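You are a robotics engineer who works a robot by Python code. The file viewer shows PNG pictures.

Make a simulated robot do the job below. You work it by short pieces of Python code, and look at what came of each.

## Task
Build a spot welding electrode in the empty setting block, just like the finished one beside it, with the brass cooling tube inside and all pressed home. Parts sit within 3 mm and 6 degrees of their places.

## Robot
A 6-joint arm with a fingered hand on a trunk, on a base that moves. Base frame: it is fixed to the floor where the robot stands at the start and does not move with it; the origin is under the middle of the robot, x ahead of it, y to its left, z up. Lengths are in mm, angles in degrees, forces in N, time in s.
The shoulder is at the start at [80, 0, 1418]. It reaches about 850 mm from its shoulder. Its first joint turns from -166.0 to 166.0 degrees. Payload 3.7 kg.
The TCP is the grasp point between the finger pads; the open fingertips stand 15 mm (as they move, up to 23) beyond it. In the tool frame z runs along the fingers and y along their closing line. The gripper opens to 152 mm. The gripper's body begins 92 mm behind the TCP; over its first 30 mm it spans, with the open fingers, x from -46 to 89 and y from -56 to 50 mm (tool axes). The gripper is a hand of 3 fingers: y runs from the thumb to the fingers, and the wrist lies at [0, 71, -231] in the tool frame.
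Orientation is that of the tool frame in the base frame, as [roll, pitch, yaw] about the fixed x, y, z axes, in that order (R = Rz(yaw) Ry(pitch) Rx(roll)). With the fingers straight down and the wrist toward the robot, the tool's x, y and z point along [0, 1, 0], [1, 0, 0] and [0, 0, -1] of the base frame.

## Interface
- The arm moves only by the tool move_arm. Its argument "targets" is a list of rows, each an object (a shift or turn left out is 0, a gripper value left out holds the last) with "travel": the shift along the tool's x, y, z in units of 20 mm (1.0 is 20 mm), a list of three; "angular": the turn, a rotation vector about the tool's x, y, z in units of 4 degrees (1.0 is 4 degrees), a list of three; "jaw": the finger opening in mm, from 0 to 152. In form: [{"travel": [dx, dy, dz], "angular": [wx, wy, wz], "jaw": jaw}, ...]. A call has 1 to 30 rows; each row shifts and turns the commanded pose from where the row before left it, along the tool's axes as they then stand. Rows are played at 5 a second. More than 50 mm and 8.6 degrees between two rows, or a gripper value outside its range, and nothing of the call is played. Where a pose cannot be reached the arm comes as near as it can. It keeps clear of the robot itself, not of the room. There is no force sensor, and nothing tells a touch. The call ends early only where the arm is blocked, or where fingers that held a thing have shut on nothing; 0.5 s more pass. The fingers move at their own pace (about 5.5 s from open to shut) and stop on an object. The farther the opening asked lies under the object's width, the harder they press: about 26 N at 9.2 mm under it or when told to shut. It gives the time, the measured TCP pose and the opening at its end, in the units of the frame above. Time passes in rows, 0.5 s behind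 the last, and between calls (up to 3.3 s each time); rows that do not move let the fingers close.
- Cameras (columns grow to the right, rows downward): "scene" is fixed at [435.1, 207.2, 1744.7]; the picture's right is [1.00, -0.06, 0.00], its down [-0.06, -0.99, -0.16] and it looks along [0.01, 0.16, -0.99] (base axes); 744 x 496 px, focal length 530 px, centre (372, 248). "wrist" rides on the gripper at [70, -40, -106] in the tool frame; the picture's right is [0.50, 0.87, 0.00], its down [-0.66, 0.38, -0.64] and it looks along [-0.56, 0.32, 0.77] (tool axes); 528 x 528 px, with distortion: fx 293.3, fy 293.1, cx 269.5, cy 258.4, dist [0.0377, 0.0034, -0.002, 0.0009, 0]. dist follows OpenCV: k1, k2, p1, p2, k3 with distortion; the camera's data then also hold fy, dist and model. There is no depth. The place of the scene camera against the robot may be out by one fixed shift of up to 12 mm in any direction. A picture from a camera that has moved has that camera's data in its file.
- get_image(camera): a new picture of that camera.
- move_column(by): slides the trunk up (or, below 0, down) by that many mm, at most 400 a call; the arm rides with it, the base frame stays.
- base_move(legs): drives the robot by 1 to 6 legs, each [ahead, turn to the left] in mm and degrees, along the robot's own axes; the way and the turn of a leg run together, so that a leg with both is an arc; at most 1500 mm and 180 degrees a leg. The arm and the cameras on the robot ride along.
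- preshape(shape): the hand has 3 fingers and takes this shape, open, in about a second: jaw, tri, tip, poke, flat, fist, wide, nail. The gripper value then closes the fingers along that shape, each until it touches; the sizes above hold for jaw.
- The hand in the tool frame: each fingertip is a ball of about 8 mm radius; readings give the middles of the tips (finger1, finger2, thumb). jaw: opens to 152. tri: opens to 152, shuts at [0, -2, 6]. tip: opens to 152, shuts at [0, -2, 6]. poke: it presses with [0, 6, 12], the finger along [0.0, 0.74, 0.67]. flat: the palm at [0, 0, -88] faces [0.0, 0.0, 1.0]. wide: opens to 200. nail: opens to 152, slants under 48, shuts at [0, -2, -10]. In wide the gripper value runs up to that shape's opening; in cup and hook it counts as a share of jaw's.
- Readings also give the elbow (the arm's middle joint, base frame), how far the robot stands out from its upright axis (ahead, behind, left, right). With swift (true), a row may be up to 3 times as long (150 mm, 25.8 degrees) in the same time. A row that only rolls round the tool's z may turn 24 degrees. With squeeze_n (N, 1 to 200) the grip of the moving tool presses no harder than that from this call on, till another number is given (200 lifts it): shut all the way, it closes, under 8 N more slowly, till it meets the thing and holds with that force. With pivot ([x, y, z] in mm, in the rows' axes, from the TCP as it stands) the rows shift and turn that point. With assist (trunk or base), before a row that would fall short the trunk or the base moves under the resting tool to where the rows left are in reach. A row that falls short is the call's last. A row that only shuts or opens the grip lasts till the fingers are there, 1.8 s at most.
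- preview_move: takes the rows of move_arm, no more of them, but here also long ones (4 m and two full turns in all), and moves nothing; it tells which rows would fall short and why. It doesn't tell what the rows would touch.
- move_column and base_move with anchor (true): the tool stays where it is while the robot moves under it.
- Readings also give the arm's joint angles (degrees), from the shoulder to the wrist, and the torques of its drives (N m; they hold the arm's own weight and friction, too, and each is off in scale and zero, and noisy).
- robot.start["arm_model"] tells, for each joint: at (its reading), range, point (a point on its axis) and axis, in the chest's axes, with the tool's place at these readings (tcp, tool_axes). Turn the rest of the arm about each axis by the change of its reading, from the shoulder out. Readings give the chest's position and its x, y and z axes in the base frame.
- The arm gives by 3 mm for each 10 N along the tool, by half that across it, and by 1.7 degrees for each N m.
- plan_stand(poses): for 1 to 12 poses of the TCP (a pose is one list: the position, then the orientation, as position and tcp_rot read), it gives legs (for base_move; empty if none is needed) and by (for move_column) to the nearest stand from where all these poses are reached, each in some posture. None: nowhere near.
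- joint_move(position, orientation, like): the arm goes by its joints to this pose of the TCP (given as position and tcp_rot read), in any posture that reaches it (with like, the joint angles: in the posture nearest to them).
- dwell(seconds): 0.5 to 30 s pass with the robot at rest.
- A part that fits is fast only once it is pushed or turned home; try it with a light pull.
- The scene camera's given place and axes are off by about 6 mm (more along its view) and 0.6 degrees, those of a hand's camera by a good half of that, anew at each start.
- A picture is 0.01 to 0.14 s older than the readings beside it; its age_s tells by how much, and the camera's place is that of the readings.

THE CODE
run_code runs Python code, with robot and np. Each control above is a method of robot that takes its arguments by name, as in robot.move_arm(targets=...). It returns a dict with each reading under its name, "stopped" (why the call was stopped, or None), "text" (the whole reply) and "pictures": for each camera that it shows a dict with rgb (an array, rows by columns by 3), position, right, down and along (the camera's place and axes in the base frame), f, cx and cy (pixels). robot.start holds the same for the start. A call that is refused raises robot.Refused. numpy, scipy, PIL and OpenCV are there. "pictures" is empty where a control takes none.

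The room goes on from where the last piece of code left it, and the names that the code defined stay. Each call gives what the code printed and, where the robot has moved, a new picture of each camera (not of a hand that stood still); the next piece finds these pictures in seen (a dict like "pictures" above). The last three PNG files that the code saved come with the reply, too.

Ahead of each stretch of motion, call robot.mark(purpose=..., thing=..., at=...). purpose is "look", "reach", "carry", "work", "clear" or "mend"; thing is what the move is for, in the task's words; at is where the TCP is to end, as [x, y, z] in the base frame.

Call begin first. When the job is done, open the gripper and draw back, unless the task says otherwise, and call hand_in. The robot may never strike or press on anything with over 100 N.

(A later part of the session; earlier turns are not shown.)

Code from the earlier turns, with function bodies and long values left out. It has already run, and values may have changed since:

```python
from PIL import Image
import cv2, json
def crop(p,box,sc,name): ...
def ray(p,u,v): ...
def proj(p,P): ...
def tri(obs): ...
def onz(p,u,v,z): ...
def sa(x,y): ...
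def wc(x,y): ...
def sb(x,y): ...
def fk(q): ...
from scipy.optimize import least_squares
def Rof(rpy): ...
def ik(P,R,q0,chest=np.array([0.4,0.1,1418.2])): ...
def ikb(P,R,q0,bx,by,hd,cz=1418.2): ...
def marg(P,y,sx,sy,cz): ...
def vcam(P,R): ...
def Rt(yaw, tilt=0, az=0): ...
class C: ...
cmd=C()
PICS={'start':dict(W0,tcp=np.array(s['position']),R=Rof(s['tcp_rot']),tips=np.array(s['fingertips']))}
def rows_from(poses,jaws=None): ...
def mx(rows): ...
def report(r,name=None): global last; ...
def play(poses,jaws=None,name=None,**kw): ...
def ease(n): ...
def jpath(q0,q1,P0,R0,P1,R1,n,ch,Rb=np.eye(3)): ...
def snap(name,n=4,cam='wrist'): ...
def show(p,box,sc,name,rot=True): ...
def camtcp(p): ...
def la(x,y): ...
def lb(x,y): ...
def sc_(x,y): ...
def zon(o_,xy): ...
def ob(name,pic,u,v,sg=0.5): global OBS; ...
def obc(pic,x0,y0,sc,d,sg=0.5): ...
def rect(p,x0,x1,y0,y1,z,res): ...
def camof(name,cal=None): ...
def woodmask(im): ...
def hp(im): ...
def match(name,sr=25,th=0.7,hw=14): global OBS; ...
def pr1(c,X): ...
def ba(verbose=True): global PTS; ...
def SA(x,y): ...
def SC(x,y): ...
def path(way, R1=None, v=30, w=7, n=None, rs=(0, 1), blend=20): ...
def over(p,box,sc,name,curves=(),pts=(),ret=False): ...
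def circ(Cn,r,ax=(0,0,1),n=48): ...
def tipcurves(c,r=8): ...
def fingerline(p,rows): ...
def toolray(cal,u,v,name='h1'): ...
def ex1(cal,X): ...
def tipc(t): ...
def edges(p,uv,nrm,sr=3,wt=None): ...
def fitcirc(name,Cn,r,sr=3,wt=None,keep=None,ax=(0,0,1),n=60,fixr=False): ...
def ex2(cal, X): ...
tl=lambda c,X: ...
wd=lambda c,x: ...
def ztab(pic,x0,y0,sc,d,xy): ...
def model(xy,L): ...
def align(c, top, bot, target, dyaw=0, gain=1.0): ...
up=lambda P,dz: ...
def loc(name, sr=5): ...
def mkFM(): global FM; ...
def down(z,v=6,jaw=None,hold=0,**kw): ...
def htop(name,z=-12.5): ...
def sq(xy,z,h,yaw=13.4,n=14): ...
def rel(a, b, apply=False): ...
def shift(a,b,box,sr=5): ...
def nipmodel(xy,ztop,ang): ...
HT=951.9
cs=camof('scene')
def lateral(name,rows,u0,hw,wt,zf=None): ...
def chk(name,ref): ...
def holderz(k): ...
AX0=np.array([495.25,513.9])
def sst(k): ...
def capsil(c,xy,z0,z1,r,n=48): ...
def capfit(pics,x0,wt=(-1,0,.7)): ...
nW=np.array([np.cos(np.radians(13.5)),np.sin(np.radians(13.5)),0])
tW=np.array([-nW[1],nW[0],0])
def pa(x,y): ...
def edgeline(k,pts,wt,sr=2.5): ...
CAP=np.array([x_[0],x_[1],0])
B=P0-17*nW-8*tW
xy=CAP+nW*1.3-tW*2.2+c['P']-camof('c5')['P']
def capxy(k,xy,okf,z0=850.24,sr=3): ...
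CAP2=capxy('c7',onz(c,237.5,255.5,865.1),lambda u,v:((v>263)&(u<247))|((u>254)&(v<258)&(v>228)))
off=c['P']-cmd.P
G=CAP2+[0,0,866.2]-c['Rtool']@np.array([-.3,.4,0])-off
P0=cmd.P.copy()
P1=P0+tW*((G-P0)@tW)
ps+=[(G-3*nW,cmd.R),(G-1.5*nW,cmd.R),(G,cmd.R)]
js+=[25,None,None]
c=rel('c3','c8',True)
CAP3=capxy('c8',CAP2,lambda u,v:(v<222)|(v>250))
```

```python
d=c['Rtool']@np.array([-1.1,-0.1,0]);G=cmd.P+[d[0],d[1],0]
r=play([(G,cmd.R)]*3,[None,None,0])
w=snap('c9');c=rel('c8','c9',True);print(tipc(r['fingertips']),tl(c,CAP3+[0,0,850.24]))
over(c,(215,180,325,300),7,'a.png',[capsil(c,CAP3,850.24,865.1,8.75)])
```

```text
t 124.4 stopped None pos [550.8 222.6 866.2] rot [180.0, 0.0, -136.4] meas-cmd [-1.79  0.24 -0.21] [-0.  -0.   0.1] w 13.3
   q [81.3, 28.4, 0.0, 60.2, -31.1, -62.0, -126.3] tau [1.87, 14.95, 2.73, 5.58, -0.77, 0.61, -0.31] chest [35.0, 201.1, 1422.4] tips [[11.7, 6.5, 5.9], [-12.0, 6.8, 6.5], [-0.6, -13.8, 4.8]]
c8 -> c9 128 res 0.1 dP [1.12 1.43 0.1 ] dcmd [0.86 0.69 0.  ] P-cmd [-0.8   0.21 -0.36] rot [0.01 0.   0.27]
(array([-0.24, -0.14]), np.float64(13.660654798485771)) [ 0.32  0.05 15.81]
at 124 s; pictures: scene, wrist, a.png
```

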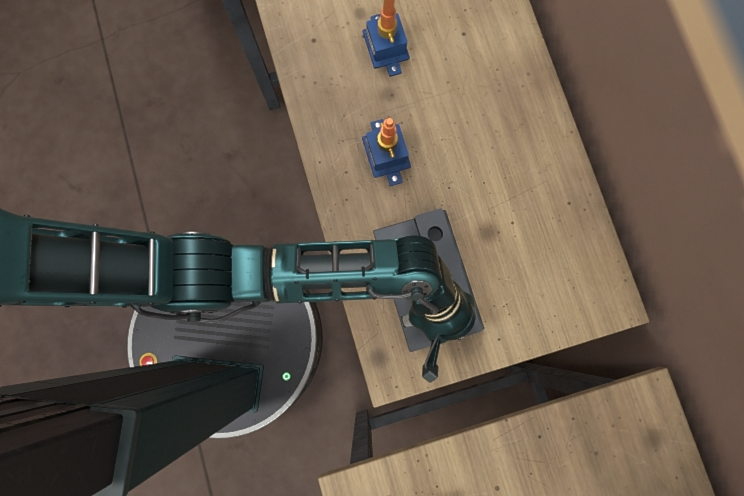

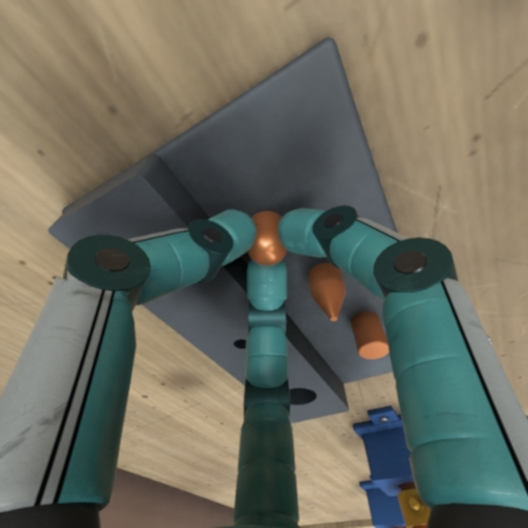

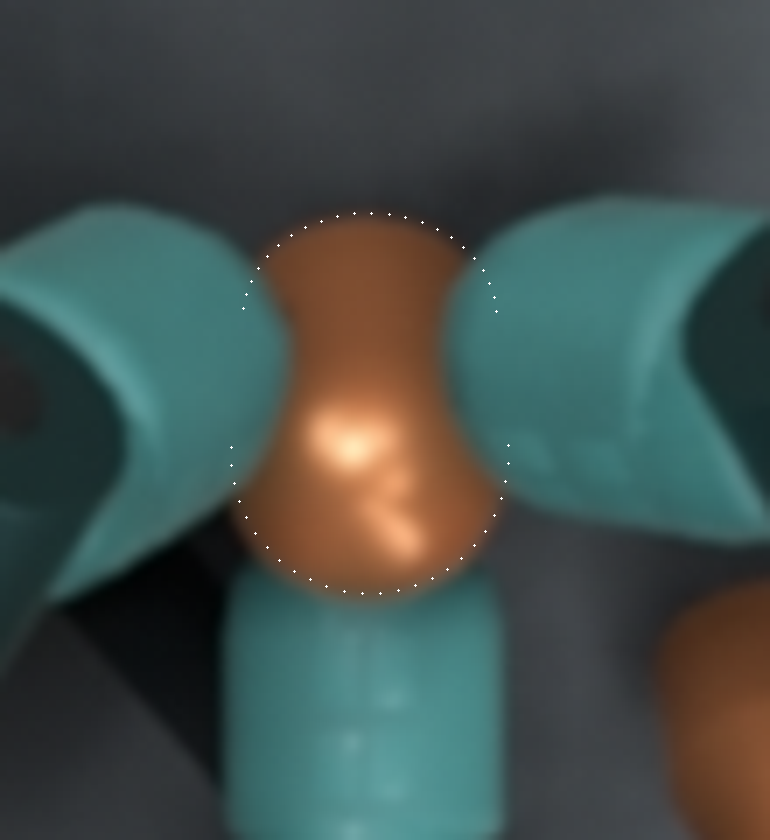

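```python
robot.mark(purpose="carry",thing="dome cap onto the shank",at=[AX0[0],AX0[1],996])
P0=cmd.P.copy()
ps=path([[P0[0]-3,P0[1]-.7,950],[AX0[0]+10,AX0[1]-55,1040],[AX0[0]+1.2,AX0[1]-.2,1029]],Rt(255),v=22,rs=(.2,.95),blend=45)
pv=robot.preview_move(targets=rows_from(ps));print(len(ps),pv['text'])
if 'every row' in pv['text']:
    r=play(ps)
    w=snap('c10');loc('c10');c=rel('s3','c10',True)
    S=snap('scene_c10',6,'scene')
    cb=wd(c,[0.0,0.1,15.8])
    Image.fromarray(np.hstack([over(c,(225,150,315,280),8,'',[proj(c,circ([*AX0,989.5],5.2)),capsil(c,cb,cb[2],cb[2]+14.86,8.75)],ret=True),over(c,(225,150,315,280),8,'',ret=True)])).save('a.png')
    over(camof('scene_c10'),(370,90,410,145),18,'b.png',[proj(cs,circ([*AX0,989.5],5.2))])
```

```text
24 every row is in reach
fingertips at the last pose, as now bent (base frame): [[485.0, 504.0, 1023.0], [491.0, 527.0, 1023.0], [508.0, 510.0, 1024.0]]
t 129.6 stopped None pos [ 493.6  515.7 1028. ] rot [-179.8, 0.1, -105.0] meas-cmd [-2.85  2.   -1.  ] [ 0.04 -0.22 -0.  ] w 13.2
   q [46.6, 32.4, 0.0, 88.9, -29.0, -92.0, -139.9] tau [1.74, 15.72, 2.81, 6.34, -0.62, 0.59, -0.39] chest [34.9, 201.1, 1422.4] tips [[11.7, 6.5, 5.9], [-11.2, 6.9, 5.8], [-0.6, -13.8, 4.8]]
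c10 matches 23 shift [ 2.9  -0.36]
c10 P [ 494.93  513.88 1028.  ] P-cmd [-1.52  0.18 -1.  ] rot [-0.   -0.18  0.01]
s3 -> c10 111 res 0.05 dP [-0.2  -0.22  9.04] dcmd [ 0.2 -0.5 10. ] P-cmd [-1.43  0.35 -1.39] rot [ 0.01 -0.15  0.  ]
at 130 s; pictures: scene, wrist, a.png, b.png
```

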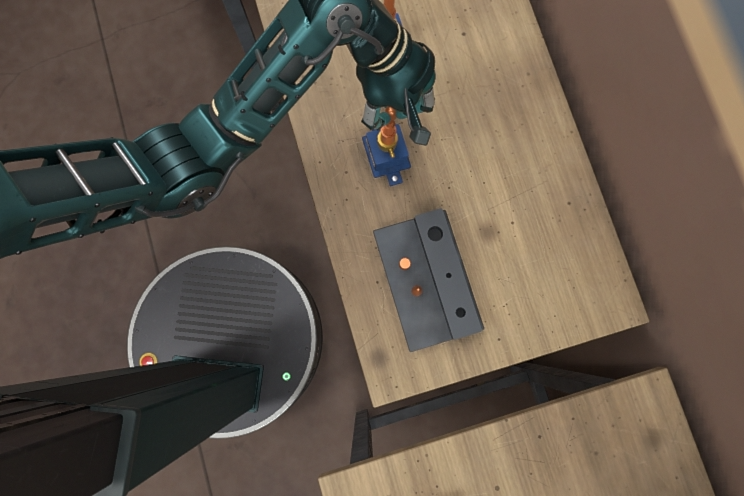

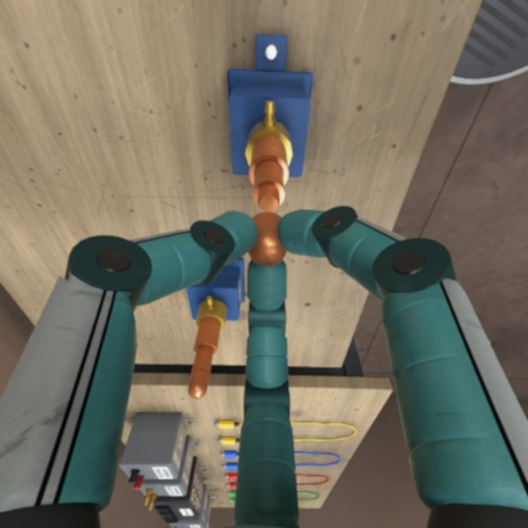

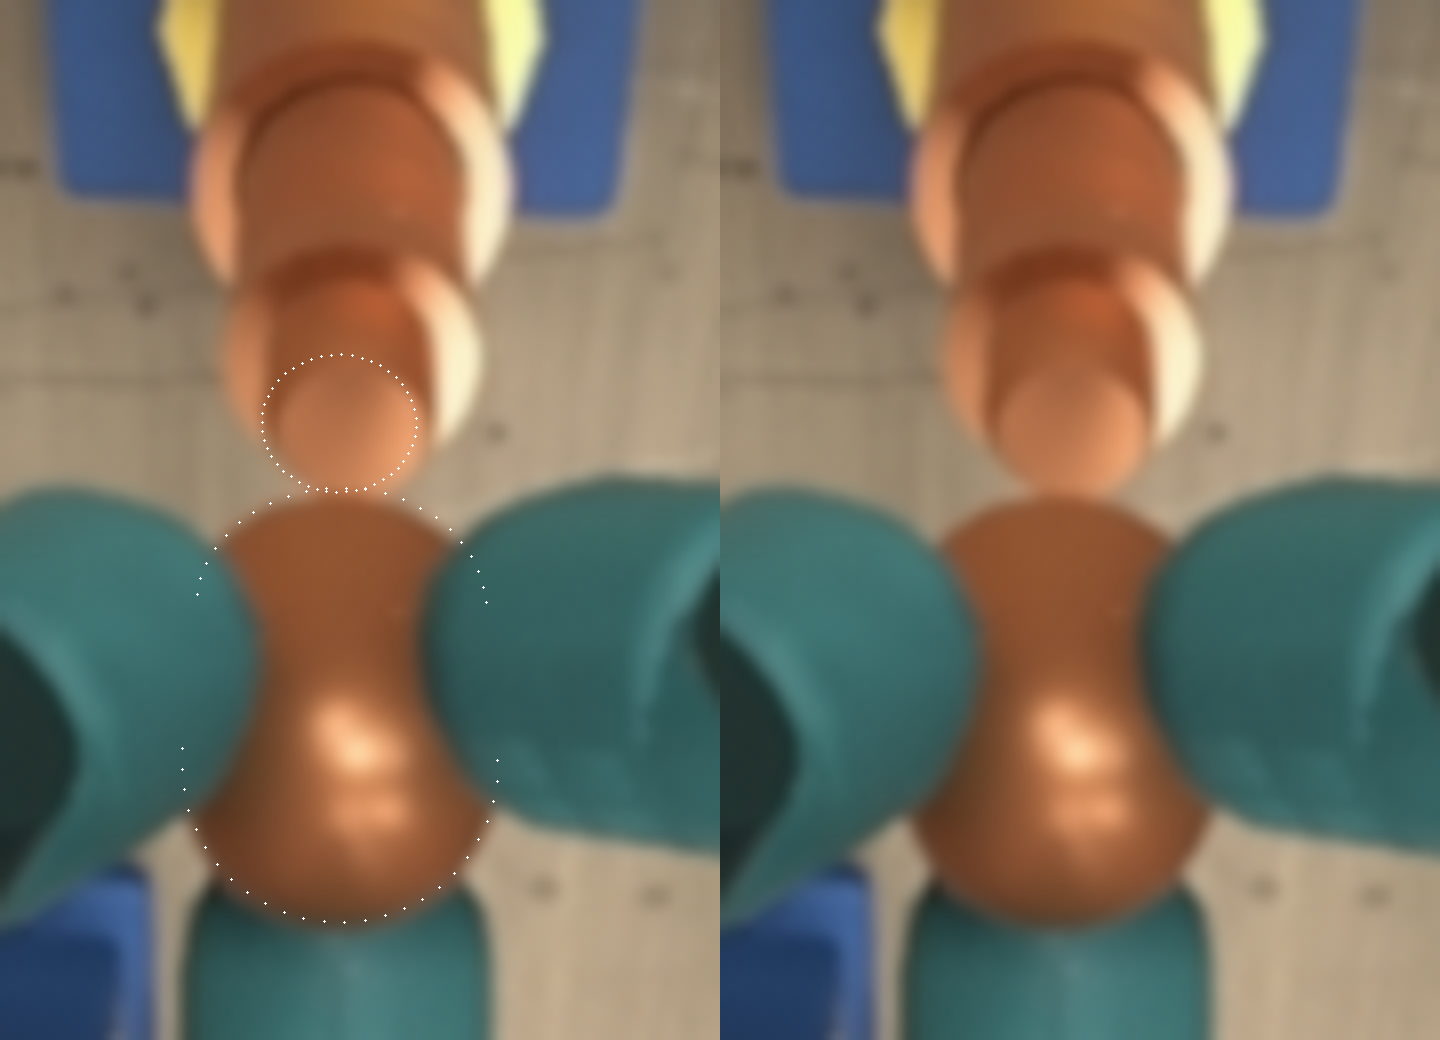

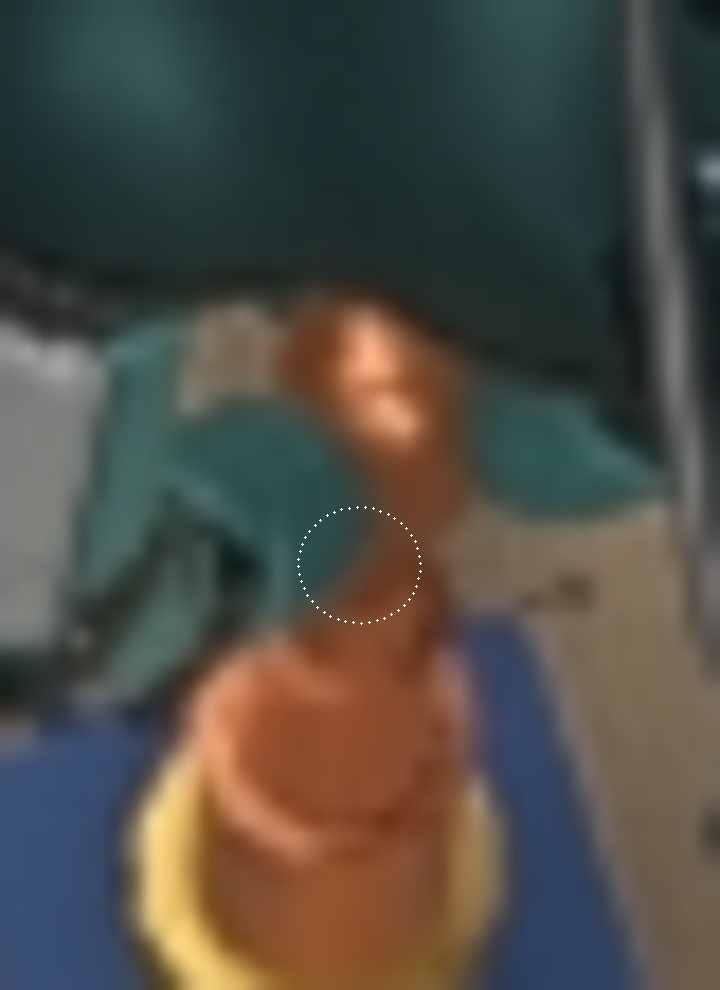

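```python
ST=onz(c,225+352/8-.5,150+430/8-.5,989.5);print('stub',ST,tl(c,ST))
cx=capxy('c10',cb,lambda u,v:((v<217)|(v>256))&(abs(u-267)<13),z0=cb[2],sr=2);cbot=tl(c,cx+[0,0,cb[2]]);print(cbot)
Pn,Rn=align(c,cbot-[0,0,15],cbot,[ST[0],ST[1],986],0,0.8);print(Pn)
BOXC=(252,232,284,268)
r=play([(up(Pn,d),Rn) for d in(20,12,7,4,2,0)]);c,dz=chk('c11','c10')
def cst(k):
    c=camof(k);E,_=edges(c,np.array([[u,265.5] for u in(264.,267,270)]),np.tile([0,1.],(3,1)),5,(-1,.7,.7));v=E[:,1].mean()
    global V0
    if k=='c10': V0=v
    print('   ',k,'tcp z',c['P'][2].round(2),'dome edge',(v-V0).round(2),'cap bottom z',(c['P'][2]-15.8+(v-V0)/1.42).round(2),'F',((c['P'][2]-PICS[k]['cP'][2]+.9)/.3).round(0),'holder',holderz(k)[2].round(2))
cst('c10');cst('c11')
over(c,(225,150,315,280),8,'a.png')
```

```text
stub [494.32 514.04 989.5 ] [ 0.23  0.77 38.11]
cap [494.79 514.77] n 23 res 0.57
[-0.62  0.44 15.8 ]
[ 496.01  512.97 1003.19]
t 131.3 stopped None pos [ 494.5  513.7 1003.5] rot [-179.8, 0.1, -105.0] meas-cmd [-1.51  0.73  0.31] [ 0.05 -0.34 -0.  ] w 13.3
   q [46.7, 30.7, 0.0, 86.2, -28.9, -88.1, -137.9] tau [2.11, 15.33, 3.35, 5.56, -0.66, 0.52, -0.25] chest [34.7, 201.1, 1422.4] tips [[11.7, 6.5, 5.9], [-11.2, 6.9, 5.8], [-0.6, -13.8, 4.8]]
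c10 -> c11 99 res 0.06 dP [ -0.05  -1.11 -24.8 ] dcmd [ -0.44  -0.73 -25.81] P-cmd [-1.04 -0.03 -0.38] rot [ 0.08 -0.29  0.01]
    c10 tcp z 1027.61 dome edge 0.0 cap bottom z 1011.81 F -2.0 holder 954.41
    c11 tcp z 1002.81 dome edge 0.11 cap bottom z 987.09 F 2.0 holder 953.7
at 131 s; pictures: scene, wrist, a.png
```

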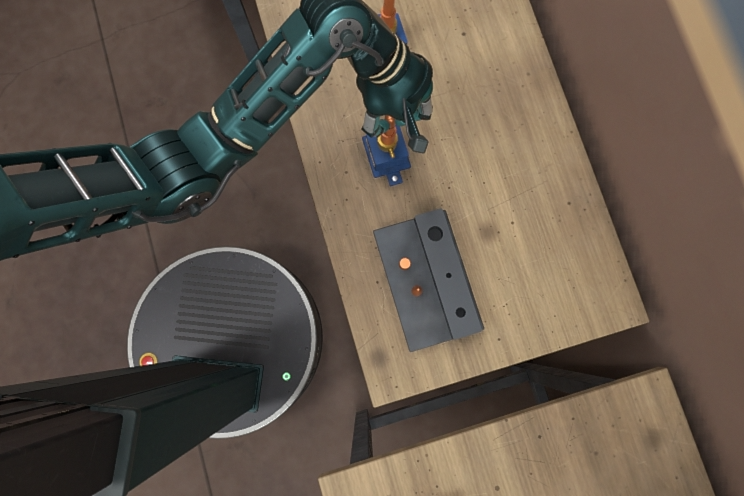

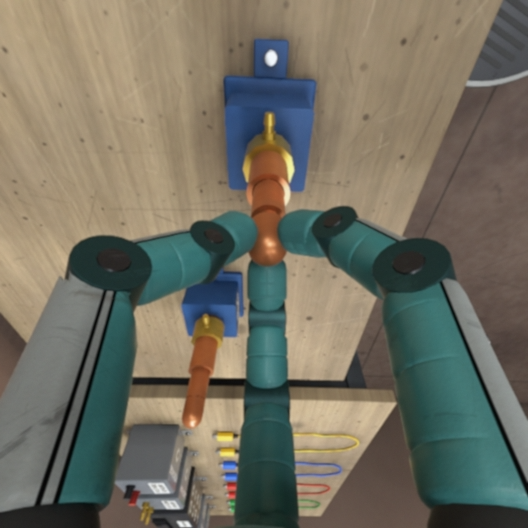

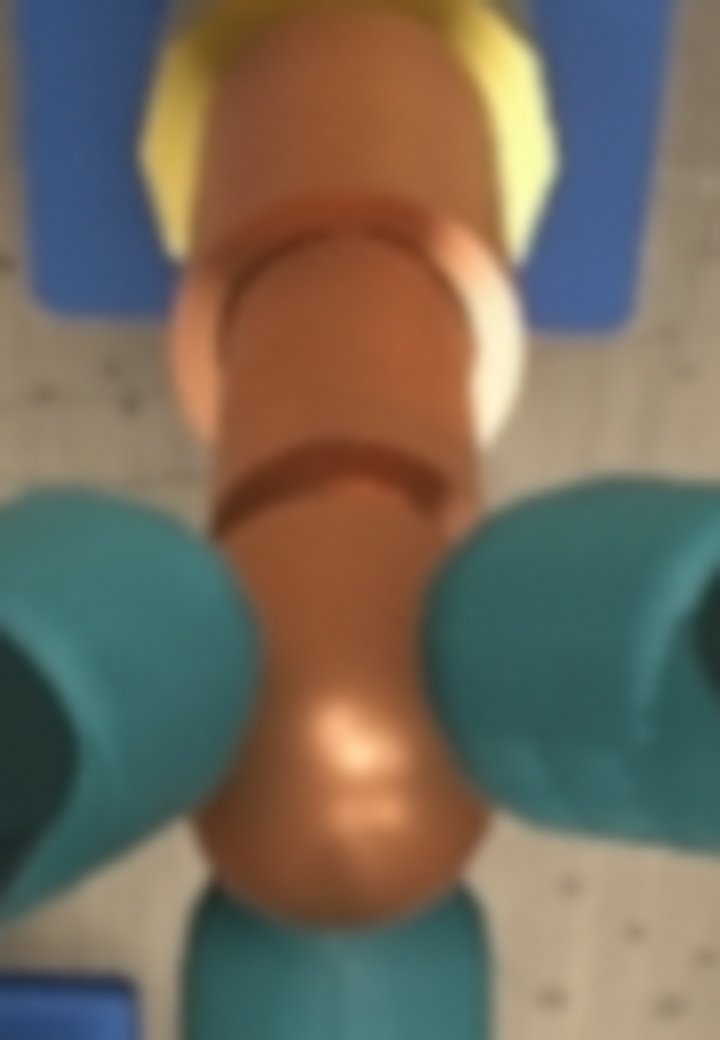

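```python
x,y=cmd.P[0]-.2,cmd.P[1]+.2
robot.mark(purpose="work",thing="press the dome cap home on the shank",at=[float(x),float(y),995])
r=play([(np.array([x,y,z]),cmd.R) for z in(1001,998,995,993)]);c,dz=chk('c12','c11');cst('c12')
if c['P'][2]<998.5:
    r=play([(np.array([x-.5,y,z]),cmd.R) for z in(989.5,986.5,984,984,984)]);c,dz=chk('c13','c11');cst('c13')
    Image.fromarray(np.hstack([over(camof(k),(225,110,315,280),6,'',[proj(camof(k),m) for m in model([494.7,513.9],[(HT,12.55),(HT-34,12.55)])],ret=True) for k in('c11','c12','c13')])).save('a.png')
```

```text
t 132.6 stopped None pos [494.7 513.4 997.3] rot [-179.7, 0.4, -105.1] meas-cmd [-1.11  0.23  4.3 ] [ 0.32 -0.52 -0.1 ] w 13.9
   q [46.7, 30.2, 0.0, 85.3, -28.9, -86.7, -137.1] tau [1.58, 11.98, 3.44, 2.85, -0.51, 0.09, -0.26] chest [34.2, 201.2, 1423.8] tips [[11.7, 6.5, 5.9], [-11.0, 6.6, 5.4], [-0.6, -13.8, 4.8]]
c11 -> c12 110 res 0.05 dP [-0.35 -0.03 -7.28] dcmd [ -0.2    0.2  -10.19] P-cmd [-1.19 -0.26  2.54] rot [ 0.21 -0.47  0.  ]
    c12 tcp z 995.54 dome edge 1.08 cap bottom z 980.5 F 11.0 holder 953.37
t 134.1 stopped None pos [494.1 514.6 996. ] rot [-179.6, 0.3, -104.9] meas-cmd [-1.21  1.43 12.  ] [ 0.19 -0.59  0.1 ] w 14.1
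   q [46.6, 30.4, 0.0, 84.4, -29.1, -86.0, -136.7] tau [1.7, 5.47, 3.22, 0.47, -0.22, -0.29, -0.32] chest [31.5, 200.0, 1422.9] tips [[11.1, 7.2, 4.1], [-11.0, 6.6, 5.4], [-0.6, -13.8, 4.8]]
c11 -> c13 109 res 0.06 dP [-0.22  0.49 -9.03] dcmd [ -0.7    0.2  -19.19] P-cmd [-0.56  0.26  9.78] rot [ 0.17 -0.65  0.02]
    c13 tcp z 993.78 dome edge 2.18 cap bottom z 979.52 F 36.0 holder 953.48
at 134 s; pictures: scene, wrist, a.png
```

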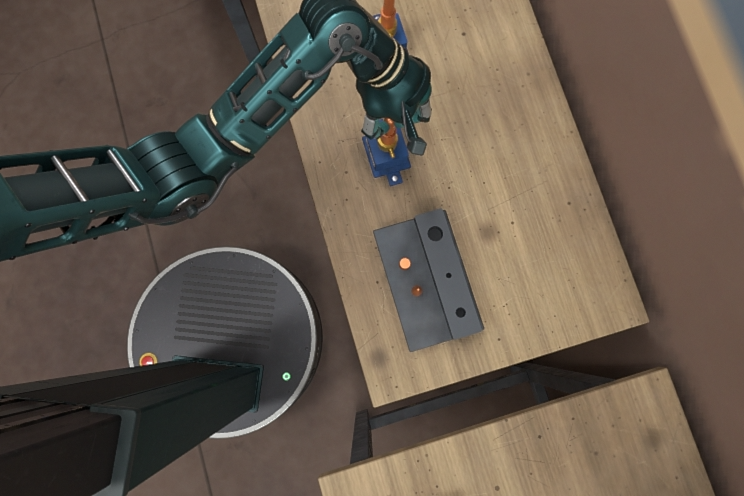

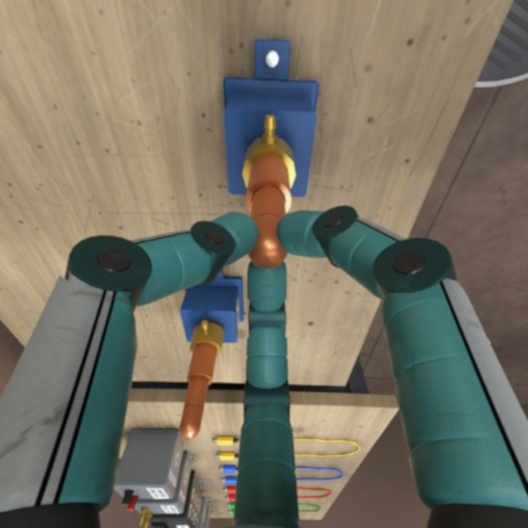

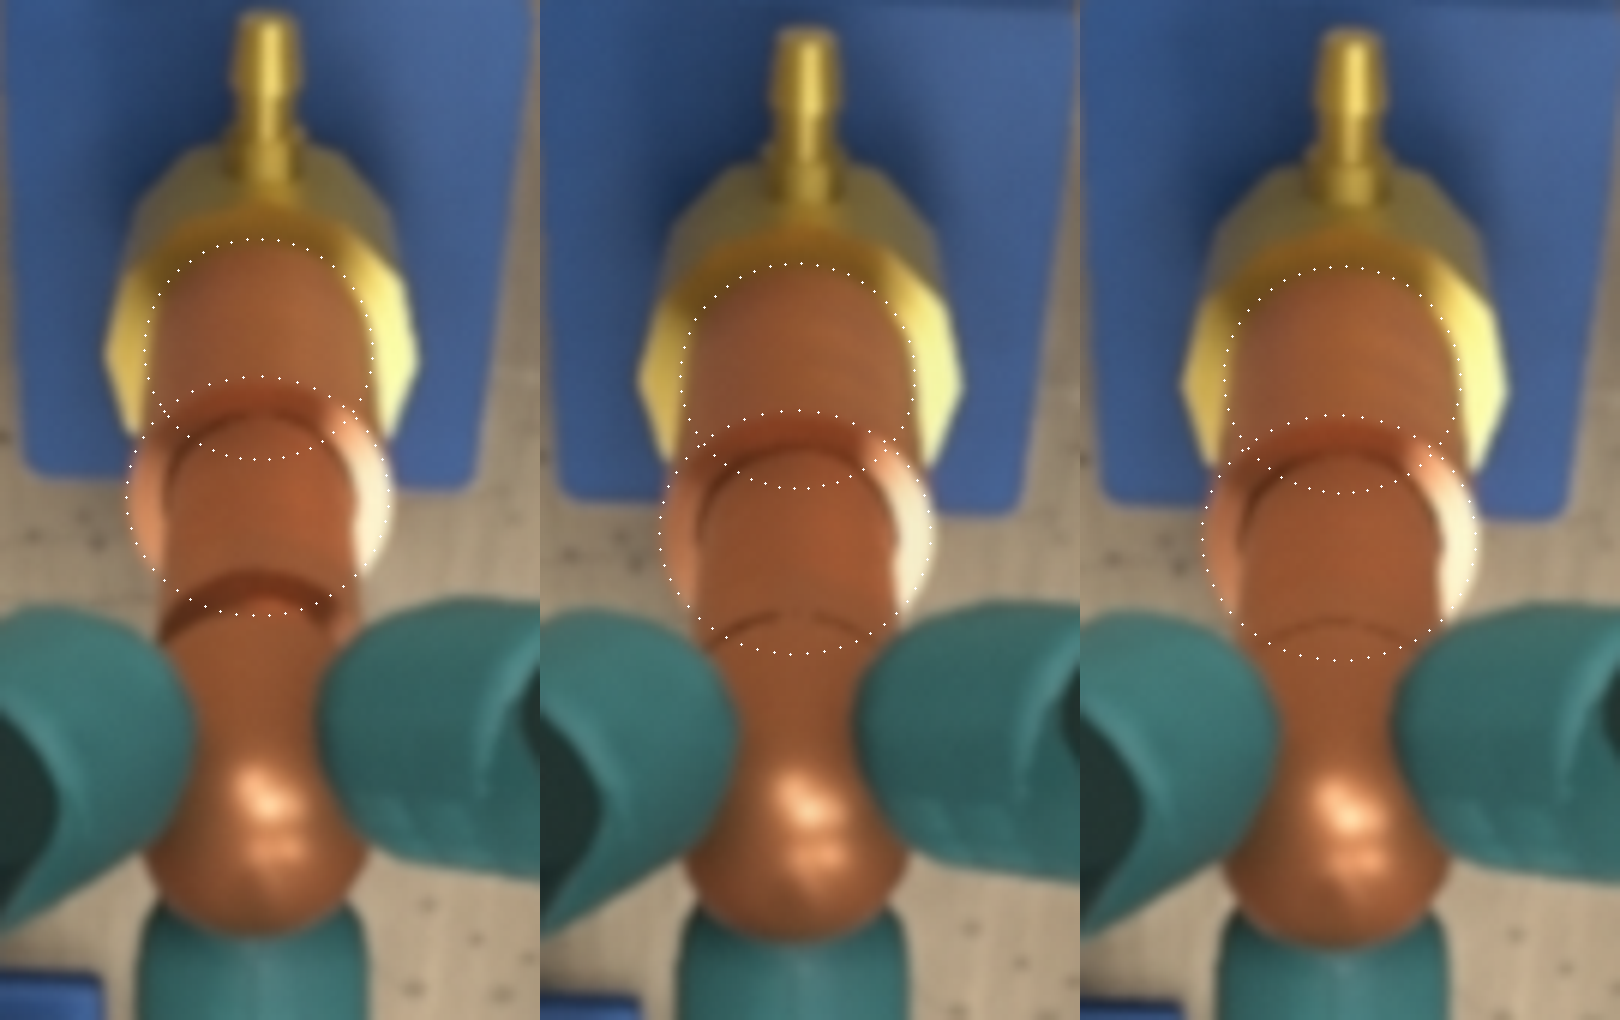

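```python
robot.mark(purpose="work",thing="light pull on the dome cap",at=[float(x),float(y),998])
r=play(path([[x,y,1000.5]],v=5));c,_=chk('c14','c11');cst('c14')
Image.fromarray(np.hstack([over(camof(k),(225,105,315,280),6,'',[proj(camof(k),m) for m in model([494.7,513.9],[(HT,12.55),(HT-34,12.55)])+nipmodel([494.7,513.9],HT,283.5)[:2]],ret=True) for k in('c13','c14')])).save('a.png')
```

```text
t 135.6 stopped None pos [493.5 513.1 998.8] rot [179.9, -0.3, -105.1] meas-cmd [-2.31 -0.07 -1.7 ] [-0.26  0.05 -0.1 ] w 13.4
   q [46.7, 30.6, 0.0, 85.5, -29.0, -87.7, -137.7] tau [1.54, 19.73, 3.03, 7.53, -0.96, 0.99, -0.32] chest [33.9, 201.4, 1422.6] tips [[11.9, 6.8, 6.4], [-11.0, 6.6, 5.4], [-0.6, -13.8, 4.8]]
c11 -> c14 107 res 0.05 dP [-0.39 -0.15 -5.24] dcmd [-0.2   0.2  -2.69] P-cmd [-1.24 -0.38 -2.93] rot [-0.23  0.06 -0.01]
    c14 tcp z 997.57 dome edge -0.35 cap bottom z 981.52 F -7.0 holder 953.65
at 136 s; pictures: scene, wrist, a.png
```

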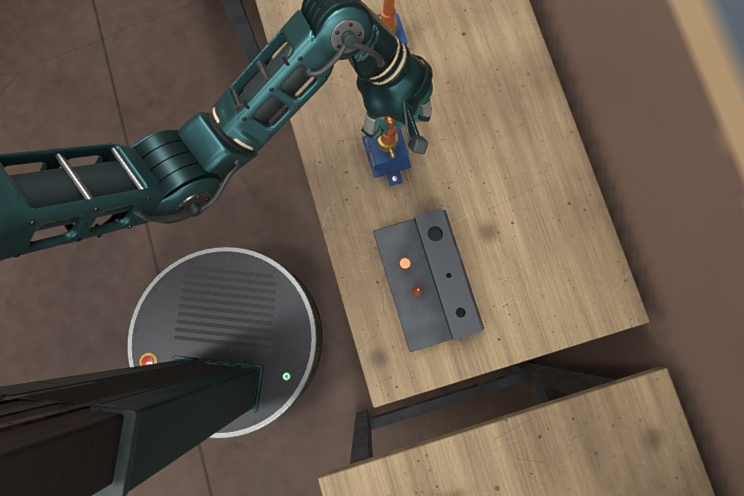

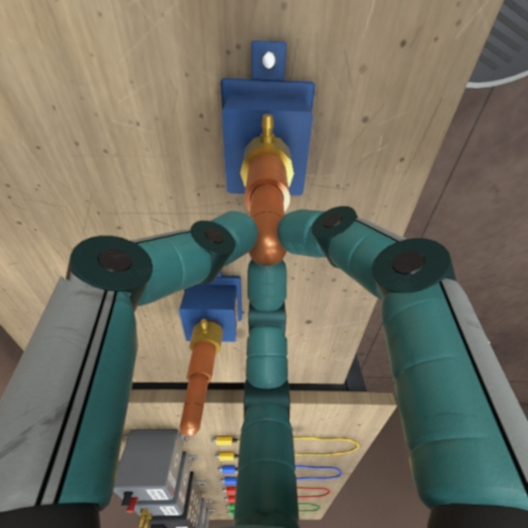

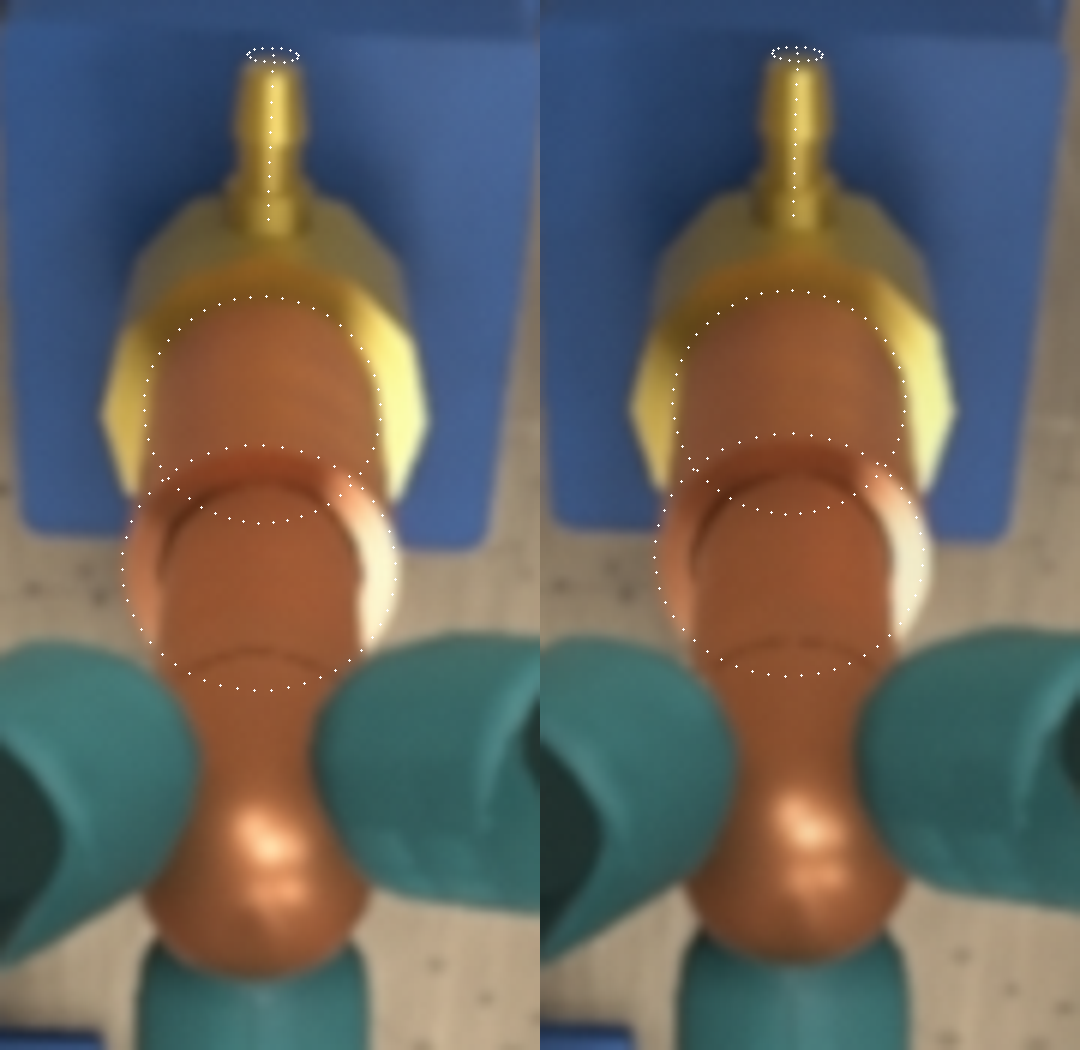

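```python
robot.mark(purpose="work",thing="seat the finished electrode in the setting block",at=[float(x),float(y),995])
r=play([(np.array([x+.3,y,z]),cmd.R) for z in(996,991,989,992,995.5)])
E_=np.array([435,415,1058.])
robot.mark(purpose="clear",thing="finished electrode",at=E_.tolist())
P0=cmd.P.copy()
ps=[(P0,cmd.R)]+[(up(P0,d),cmd.R) for d in(2,7,14,23,34)]
cmd.P=up(P0,34);ps+=path([up(P0,66),E_],Rt(240),v=16,rs=(.25,1),blend=25)[1:];cmd.P=P0
js=[40]+[None]*2+[152]+[None]*(len(ps)-4)
pv=robot.preview_move(targets=rows_from(ps,js));print(len(ps),pv['text'])
if 'every row' in pv['text']:
    r=play(ps,js)
    w=snap('e1');loc('e1');c=rel('c10','e1',True)
    S=snap('scene_e',6,'scene')
    ML=[(HT-56,17),(HT-34,17),(HT,12.55),(980,9)]
    cv=[]
    for xy in([494.9,513.8],[507.8,722.3]): cv+=[proj(c,m) for m in model(xy,ML)+nipmodel(xy,HT,283.5)[:2]]+[capsil(c,xy,980,994.9,8.75)]
    Image.fromarray(np.hstack([over(c,(160,170,270,440),4.5,'',cv,ret=True),over(c,(160,170,270,440),4.5,'',ret=True)])).rotate(180).save('a.png')
    show(S,(345,0,495,360),3,'b.png',False)
```

```text
t 137.1 stopped None pos [494.1 513.8 996.1] rot [-180.0, -0.2, -105.1] meas-cmd [-2.01  0.63  0.6 ] [-0.19 -0.07 -0.1 ] w 13.5
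   q [46.6, 30.5, 0.0, 84.9, -29.0, -87.0, -137.3] tau [1.69, 14.89, 3.55, 5.33, -0.61, 0.54, -0.36] chest [33.4, 201.0, 1422.6] tips [[11.9, 6.8, 6.4], [-11.0, 6.6, 5.4], [-0.6, -13.8, 4.8]]
17 every row is in reach
fingertips at the last pose, as now bent (base frame): [[421.0, 408.0, 1052.0], [432.0, 428.0, 1053.0], [445.0, 408.0, 1053.0]]
t 141.8 stopped None pos [ 433.   415.1 1056.8] rot [180.0, -0.1, -119.9] meas-cmd [-2.   0.1 -1.2] [-0.09  0.05  0.1 ] w 151.3
   q [52.5, 22.3, 0.0, 115.0, -35.3, -109.3, -142.6] tau [1.52, 12.69, 3.44, 4.45, -0.58, 0.63, -0.26] chest [34.6, 201.9, 1422.2] tips [[73.5, 42.0, 5.4], [-72.6, 41.4, 5.7], [0.5, -84.3, 6.4]]
e1 matches 44 shift [0.93 1.75]
e1 P [ 433.19  414.37 1057.29] P-cmd [-1.81 -0.63 -0.71] rot [-0.15  0.04  0.15]
c10 -> e1 91 res 0.08 dP [-61.93 -99.47  29.33] dcmd [-61.45 -98.7   29.  ] P-cmd [-1.92 -0.41 -1.06] rot [-0.12  0.03  0.11]
at 142 s; pictures: scene, wrist, a.png, b.png
```

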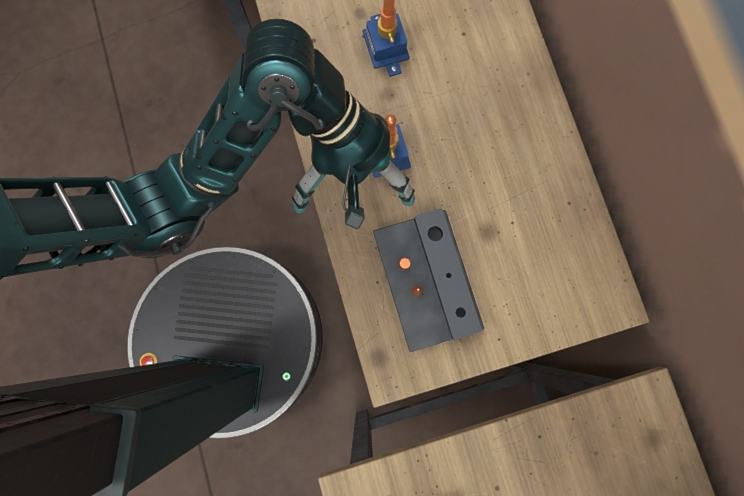

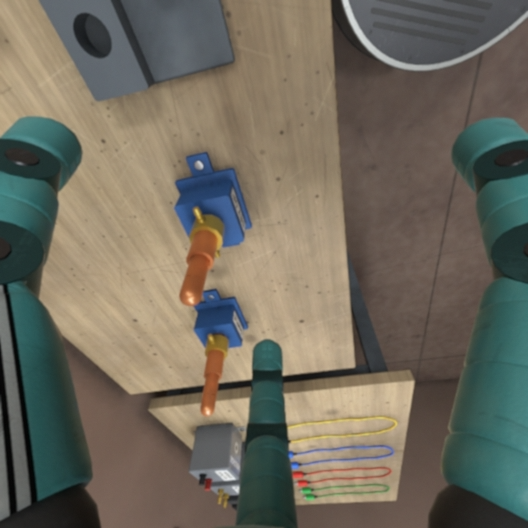

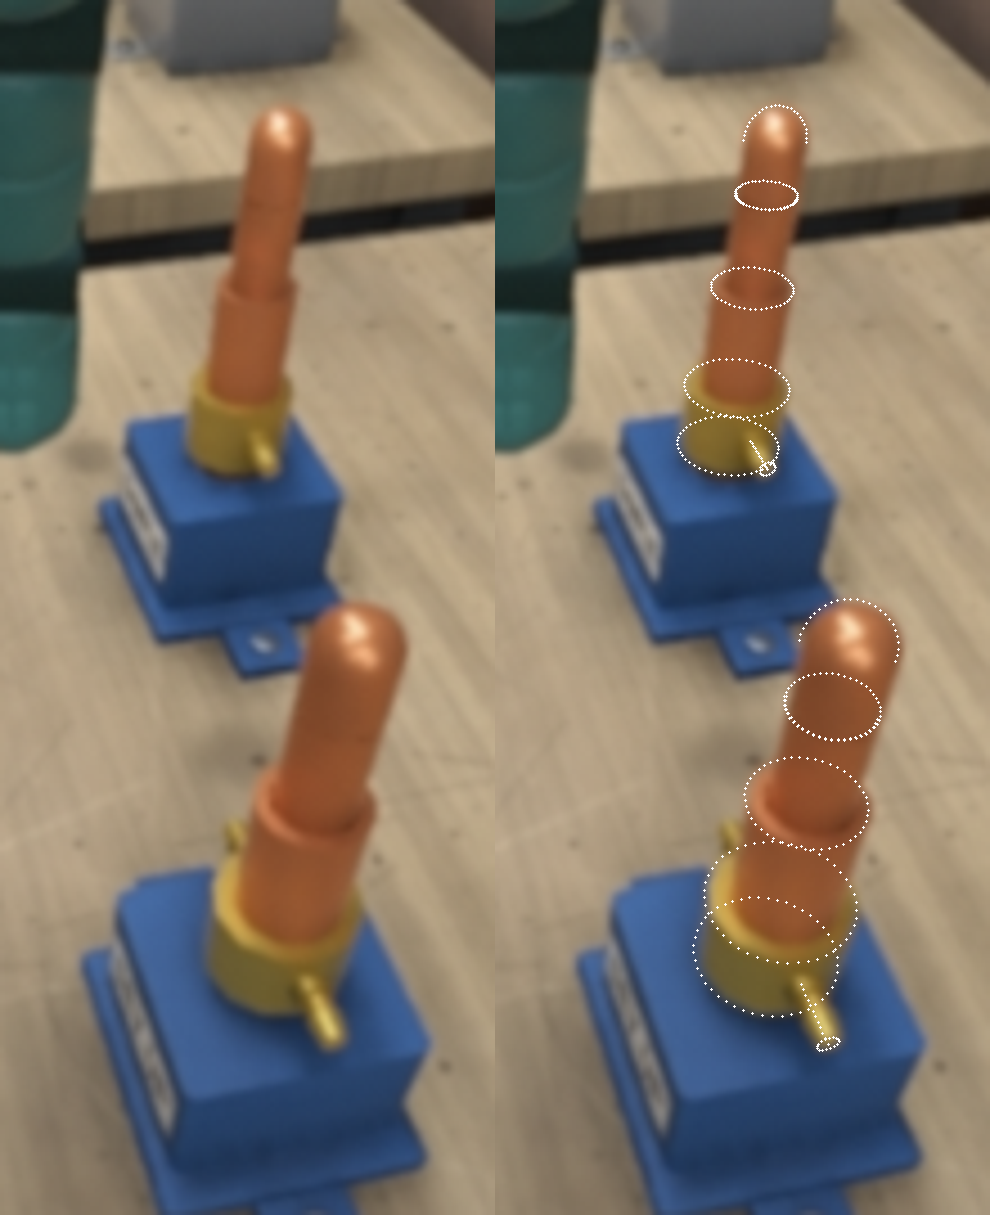

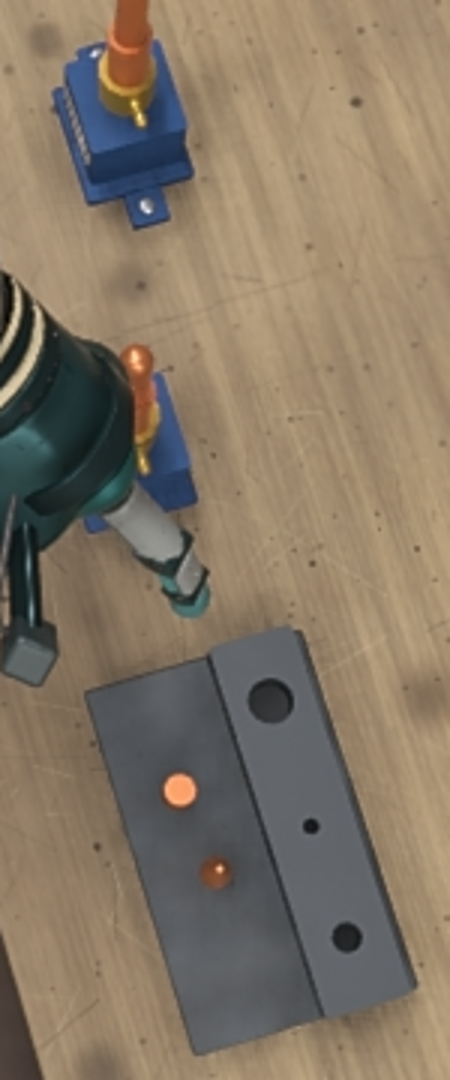

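Request:
hand_in()

```text
Handed in.
```

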